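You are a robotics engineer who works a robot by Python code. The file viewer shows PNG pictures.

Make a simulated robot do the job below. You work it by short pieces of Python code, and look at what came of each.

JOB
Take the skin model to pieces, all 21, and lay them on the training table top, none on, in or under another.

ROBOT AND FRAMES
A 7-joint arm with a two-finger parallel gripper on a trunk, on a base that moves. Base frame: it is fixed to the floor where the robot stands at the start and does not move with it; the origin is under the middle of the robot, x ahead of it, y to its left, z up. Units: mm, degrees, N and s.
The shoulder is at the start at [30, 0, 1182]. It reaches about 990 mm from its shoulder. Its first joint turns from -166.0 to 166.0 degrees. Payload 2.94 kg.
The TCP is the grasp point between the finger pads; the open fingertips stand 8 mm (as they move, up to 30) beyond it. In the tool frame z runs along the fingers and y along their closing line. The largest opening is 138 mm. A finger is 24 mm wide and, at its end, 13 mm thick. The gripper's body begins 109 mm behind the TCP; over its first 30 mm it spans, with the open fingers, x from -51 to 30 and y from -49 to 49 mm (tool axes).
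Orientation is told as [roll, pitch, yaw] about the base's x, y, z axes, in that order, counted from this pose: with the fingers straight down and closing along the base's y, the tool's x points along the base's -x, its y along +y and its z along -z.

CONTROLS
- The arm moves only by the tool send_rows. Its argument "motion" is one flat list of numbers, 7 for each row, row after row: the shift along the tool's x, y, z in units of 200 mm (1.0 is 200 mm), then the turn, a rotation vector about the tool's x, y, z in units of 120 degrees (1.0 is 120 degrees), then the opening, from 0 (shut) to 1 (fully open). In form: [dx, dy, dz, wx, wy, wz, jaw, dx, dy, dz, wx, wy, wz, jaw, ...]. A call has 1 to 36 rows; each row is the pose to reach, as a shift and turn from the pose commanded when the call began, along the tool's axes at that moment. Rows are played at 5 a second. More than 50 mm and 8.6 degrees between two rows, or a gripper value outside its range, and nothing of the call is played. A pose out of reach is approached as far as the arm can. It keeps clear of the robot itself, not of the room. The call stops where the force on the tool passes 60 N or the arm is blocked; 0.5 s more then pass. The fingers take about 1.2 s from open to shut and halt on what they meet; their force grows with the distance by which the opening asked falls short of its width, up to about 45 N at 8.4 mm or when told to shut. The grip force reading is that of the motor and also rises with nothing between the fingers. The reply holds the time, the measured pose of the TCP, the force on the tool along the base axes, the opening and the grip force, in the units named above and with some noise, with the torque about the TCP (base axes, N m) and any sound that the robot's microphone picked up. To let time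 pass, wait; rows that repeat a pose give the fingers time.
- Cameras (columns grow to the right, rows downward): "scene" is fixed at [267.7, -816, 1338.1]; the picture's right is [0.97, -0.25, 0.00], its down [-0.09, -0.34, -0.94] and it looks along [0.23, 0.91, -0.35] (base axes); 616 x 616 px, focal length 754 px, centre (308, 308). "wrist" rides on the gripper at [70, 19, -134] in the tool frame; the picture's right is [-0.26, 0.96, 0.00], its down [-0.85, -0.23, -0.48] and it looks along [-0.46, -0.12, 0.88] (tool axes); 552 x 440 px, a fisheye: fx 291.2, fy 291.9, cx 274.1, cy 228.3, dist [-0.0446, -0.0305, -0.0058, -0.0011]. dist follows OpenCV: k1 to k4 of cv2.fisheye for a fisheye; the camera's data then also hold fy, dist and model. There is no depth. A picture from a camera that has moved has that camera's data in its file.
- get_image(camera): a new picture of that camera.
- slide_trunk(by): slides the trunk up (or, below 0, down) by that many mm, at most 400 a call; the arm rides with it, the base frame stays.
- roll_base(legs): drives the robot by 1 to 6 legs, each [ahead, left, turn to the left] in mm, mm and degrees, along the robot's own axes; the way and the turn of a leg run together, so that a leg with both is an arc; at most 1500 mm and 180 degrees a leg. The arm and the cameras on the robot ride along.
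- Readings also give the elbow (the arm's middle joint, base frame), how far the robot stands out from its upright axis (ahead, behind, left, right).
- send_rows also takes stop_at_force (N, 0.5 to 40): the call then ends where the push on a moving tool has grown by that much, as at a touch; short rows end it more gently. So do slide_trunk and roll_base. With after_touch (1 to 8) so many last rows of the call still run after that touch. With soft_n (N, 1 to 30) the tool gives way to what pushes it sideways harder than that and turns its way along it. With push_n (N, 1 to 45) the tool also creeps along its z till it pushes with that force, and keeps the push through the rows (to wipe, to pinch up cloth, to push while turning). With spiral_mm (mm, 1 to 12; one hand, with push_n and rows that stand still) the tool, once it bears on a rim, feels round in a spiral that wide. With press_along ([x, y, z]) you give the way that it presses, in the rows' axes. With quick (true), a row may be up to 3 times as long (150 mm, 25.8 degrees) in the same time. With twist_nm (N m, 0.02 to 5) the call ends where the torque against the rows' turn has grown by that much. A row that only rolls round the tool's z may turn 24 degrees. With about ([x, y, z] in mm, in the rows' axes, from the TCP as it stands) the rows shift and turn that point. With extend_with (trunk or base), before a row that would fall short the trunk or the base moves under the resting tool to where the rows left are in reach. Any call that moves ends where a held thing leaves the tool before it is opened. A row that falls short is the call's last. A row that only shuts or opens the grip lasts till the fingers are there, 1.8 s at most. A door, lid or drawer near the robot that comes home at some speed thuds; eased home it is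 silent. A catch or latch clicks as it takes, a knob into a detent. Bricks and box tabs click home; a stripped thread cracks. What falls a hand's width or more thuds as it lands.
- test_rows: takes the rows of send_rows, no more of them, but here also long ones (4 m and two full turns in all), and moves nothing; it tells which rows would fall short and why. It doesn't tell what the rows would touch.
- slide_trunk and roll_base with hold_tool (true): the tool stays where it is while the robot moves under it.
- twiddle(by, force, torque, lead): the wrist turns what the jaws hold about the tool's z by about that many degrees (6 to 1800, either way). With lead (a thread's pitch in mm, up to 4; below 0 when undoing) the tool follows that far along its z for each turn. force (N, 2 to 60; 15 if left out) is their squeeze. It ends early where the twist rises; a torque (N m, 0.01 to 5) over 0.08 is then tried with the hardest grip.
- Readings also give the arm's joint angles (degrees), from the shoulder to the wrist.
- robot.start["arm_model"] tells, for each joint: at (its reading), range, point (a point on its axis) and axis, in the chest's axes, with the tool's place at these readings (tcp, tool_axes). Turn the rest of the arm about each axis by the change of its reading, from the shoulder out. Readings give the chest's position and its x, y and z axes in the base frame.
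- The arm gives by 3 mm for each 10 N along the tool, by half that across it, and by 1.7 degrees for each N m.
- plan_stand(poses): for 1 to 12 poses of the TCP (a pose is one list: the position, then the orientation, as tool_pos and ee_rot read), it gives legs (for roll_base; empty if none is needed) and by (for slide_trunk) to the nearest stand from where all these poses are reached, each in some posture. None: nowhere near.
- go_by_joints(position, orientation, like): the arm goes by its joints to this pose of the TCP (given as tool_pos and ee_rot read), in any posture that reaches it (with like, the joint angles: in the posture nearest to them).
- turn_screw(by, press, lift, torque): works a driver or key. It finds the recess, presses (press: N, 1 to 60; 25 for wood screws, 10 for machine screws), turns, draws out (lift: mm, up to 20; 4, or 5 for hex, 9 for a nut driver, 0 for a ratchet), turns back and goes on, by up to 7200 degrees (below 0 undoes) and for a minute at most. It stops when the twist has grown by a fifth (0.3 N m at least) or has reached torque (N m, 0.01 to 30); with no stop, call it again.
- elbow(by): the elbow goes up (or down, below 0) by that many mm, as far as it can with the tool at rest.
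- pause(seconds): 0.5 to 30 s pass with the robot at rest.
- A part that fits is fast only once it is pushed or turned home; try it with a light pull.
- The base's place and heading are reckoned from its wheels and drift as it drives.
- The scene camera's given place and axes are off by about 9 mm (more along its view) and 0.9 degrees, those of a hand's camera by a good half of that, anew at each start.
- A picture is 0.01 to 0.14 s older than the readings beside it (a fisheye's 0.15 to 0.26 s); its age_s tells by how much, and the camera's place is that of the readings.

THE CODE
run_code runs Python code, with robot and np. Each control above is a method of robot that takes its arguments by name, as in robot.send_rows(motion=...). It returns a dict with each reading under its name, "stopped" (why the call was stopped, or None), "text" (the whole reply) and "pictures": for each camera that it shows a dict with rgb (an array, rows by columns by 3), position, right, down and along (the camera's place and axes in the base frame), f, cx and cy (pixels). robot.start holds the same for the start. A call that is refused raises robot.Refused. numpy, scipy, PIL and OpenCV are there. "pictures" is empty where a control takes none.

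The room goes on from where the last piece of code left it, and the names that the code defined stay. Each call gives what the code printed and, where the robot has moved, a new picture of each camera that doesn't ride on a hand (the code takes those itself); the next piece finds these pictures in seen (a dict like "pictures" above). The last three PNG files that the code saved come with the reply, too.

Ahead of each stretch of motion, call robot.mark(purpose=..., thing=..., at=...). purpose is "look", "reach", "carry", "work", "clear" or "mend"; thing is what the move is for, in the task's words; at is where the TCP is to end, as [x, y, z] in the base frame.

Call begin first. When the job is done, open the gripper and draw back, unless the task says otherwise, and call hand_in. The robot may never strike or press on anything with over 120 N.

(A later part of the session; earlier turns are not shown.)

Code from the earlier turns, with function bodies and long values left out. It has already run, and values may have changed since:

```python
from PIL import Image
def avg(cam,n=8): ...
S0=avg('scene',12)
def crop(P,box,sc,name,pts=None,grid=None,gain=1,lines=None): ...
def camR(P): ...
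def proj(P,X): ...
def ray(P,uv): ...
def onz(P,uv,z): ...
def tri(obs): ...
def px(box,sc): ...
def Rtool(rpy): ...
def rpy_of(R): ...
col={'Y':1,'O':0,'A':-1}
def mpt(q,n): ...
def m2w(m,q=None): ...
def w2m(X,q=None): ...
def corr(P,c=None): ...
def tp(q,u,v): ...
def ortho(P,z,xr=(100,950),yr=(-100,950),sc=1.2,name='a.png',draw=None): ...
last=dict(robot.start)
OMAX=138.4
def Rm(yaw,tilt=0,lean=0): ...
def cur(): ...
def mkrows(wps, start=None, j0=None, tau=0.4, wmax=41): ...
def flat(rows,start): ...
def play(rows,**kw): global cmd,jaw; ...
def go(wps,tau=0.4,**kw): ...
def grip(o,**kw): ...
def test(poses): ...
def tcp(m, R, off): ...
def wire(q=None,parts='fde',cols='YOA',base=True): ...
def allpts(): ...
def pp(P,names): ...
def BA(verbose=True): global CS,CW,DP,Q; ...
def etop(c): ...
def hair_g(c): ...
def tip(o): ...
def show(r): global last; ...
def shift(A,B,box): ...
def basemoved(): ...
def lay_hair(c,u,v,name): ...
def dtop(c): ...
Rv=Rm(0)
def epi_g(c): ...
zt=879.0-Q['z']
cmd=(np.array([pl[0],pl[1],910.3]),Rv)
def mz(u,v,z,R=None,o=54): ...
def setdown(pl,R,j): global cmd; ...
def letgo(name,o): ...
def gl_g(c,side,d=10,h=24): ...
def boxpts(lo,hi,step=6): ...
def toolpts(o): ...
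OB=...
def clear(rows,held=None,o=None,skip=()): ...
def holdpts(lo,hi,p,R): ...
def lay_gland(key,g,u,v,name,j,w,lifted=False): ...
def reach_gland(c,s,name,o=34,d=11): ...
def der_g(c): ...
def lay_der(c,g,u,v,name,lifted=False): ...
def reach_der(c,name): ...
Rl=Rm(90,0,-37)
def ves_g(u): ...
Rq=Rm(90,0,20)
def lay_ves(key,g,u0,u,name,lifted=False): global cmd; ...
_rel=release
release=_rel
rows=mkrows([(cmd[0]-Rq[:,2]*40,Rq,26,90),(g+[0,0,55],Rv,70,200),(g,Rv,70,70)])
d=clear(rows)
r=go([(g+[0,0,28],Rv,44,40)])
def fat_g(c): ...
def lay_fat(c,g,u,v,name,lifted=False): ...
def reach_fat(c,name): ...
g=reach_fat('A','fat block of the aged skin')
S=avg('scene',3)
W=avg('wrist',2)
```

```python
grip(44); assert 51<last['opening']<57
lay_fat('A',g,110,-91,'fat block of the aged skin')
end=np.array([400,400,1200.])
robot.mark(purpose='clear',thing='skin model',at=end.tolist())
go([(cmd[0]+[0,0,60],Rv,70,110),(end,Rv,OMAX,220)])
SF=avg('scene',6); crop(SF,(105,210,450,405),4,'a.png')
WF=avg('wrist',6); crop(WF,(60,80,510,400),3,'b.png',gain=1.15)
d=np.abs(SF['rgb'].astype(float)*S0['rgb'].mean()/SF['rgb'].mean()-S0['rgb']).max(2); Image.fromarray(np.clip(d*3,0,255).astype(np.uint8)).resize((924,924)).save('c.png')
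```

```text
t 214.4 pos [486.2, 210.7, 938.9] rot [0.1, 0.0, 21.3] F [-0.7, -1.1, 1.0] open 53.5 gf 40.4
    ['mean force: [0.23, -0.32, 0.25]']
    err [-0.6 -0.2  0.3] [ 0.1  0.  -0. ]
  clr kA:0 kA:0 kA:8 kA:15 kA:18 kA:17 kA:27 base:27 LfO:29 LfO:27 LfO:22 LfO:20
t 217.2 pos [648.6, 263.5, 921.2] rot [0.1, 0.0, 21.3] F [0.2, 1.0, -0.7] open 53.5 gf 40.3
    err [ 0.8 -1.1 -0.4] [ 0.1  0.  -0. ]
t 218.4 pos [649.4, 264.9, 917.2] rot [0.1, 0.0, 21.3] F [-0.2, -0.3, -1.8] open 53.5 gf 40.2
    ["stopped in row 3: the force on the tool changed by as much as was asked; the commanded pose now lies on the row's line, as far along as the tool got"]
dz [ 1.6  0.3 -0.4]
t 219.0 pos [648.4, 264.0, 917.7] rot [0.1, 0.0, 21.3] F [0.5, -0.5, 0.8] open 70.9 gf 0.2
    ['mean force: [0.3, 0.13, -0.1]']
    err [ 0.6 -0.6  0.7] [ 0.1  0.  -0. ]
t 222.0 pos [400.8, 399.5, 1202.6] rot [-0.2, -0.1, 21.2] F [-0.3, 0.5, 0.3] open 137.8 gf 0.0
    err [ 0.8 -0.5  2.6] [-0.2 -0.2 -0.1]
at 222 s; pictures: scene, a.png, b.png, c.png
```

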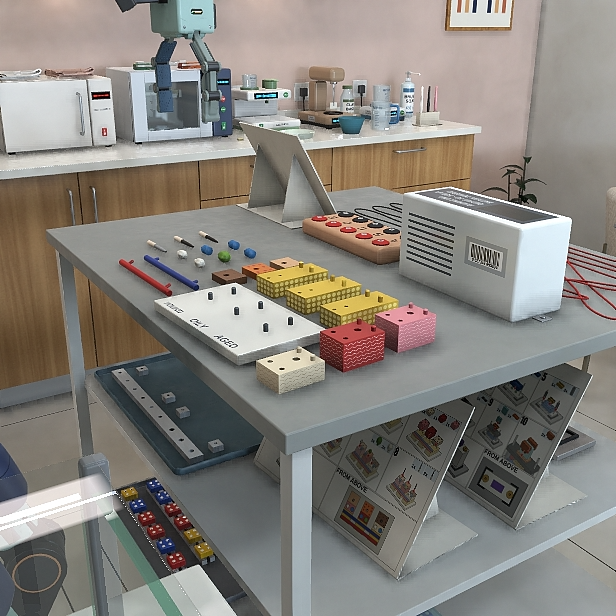

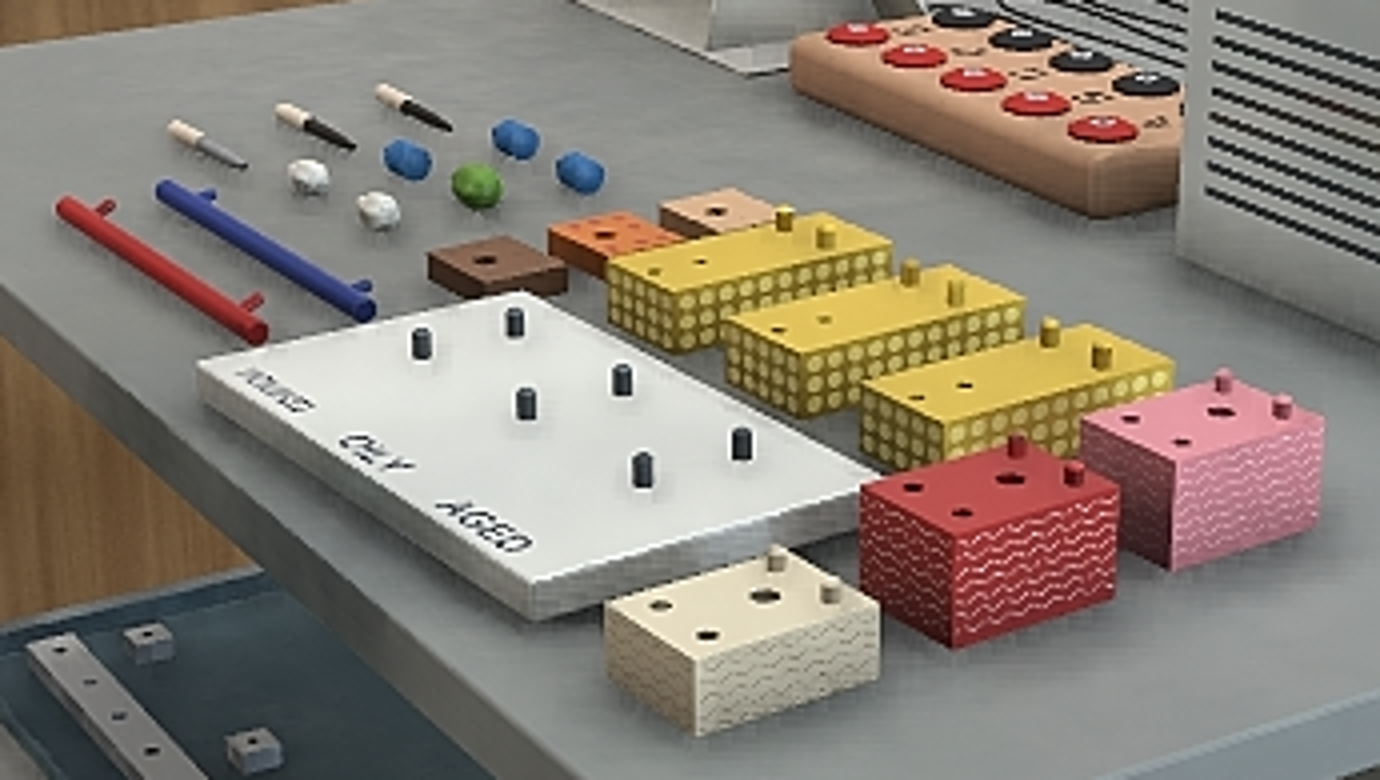

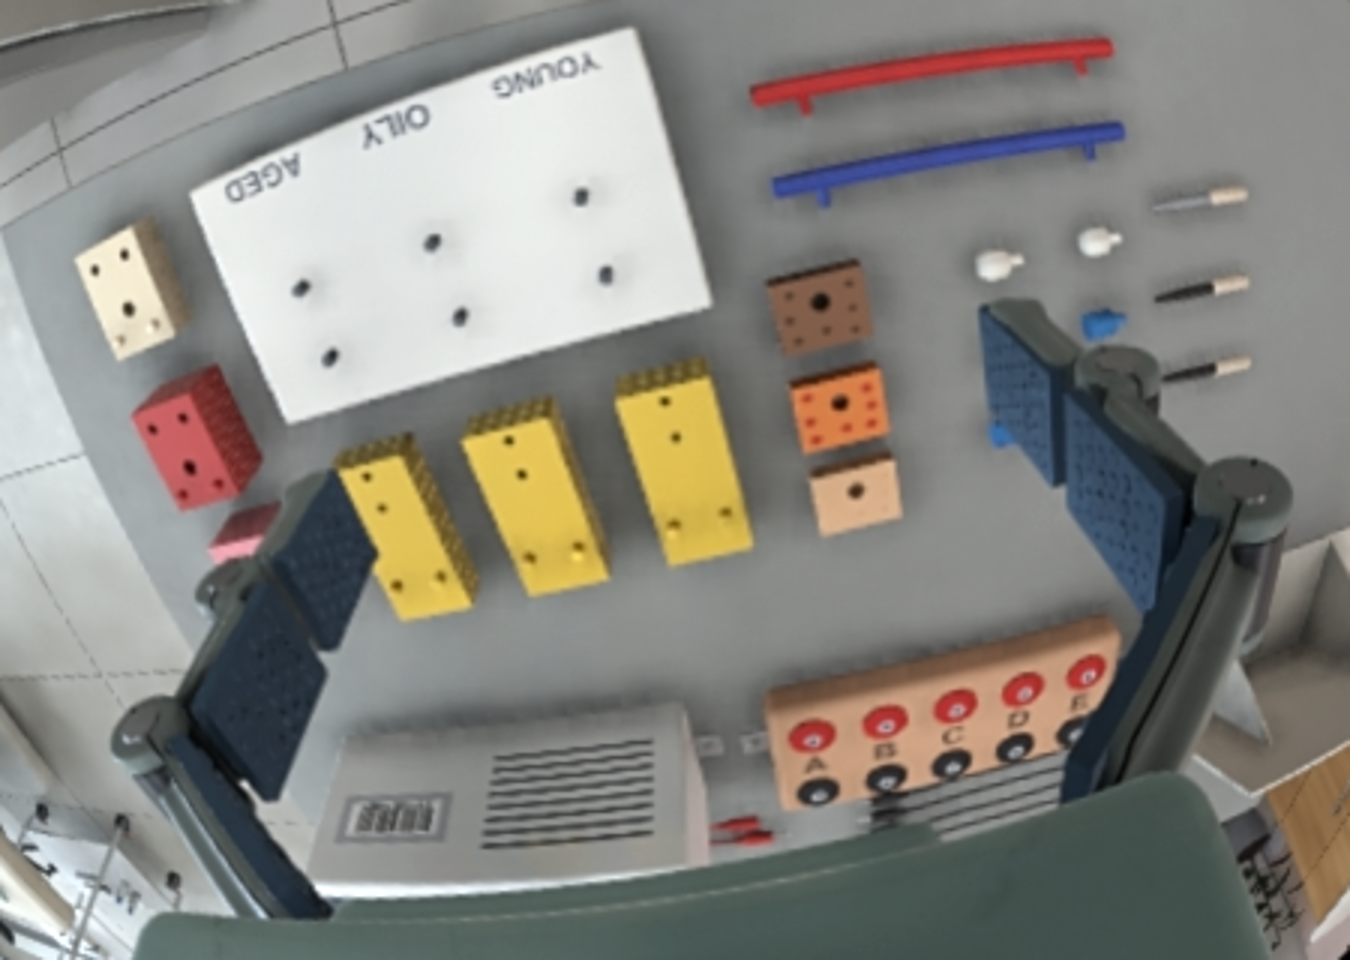

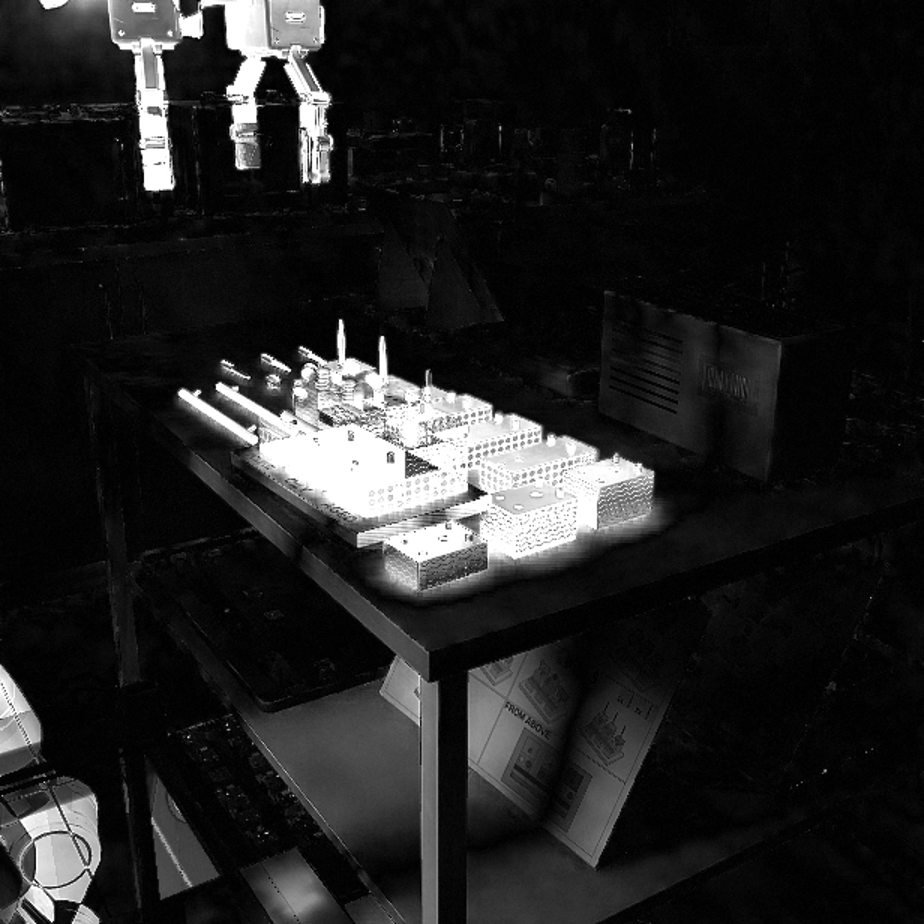

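Request:
hand_in()

```text
Handed in.
```

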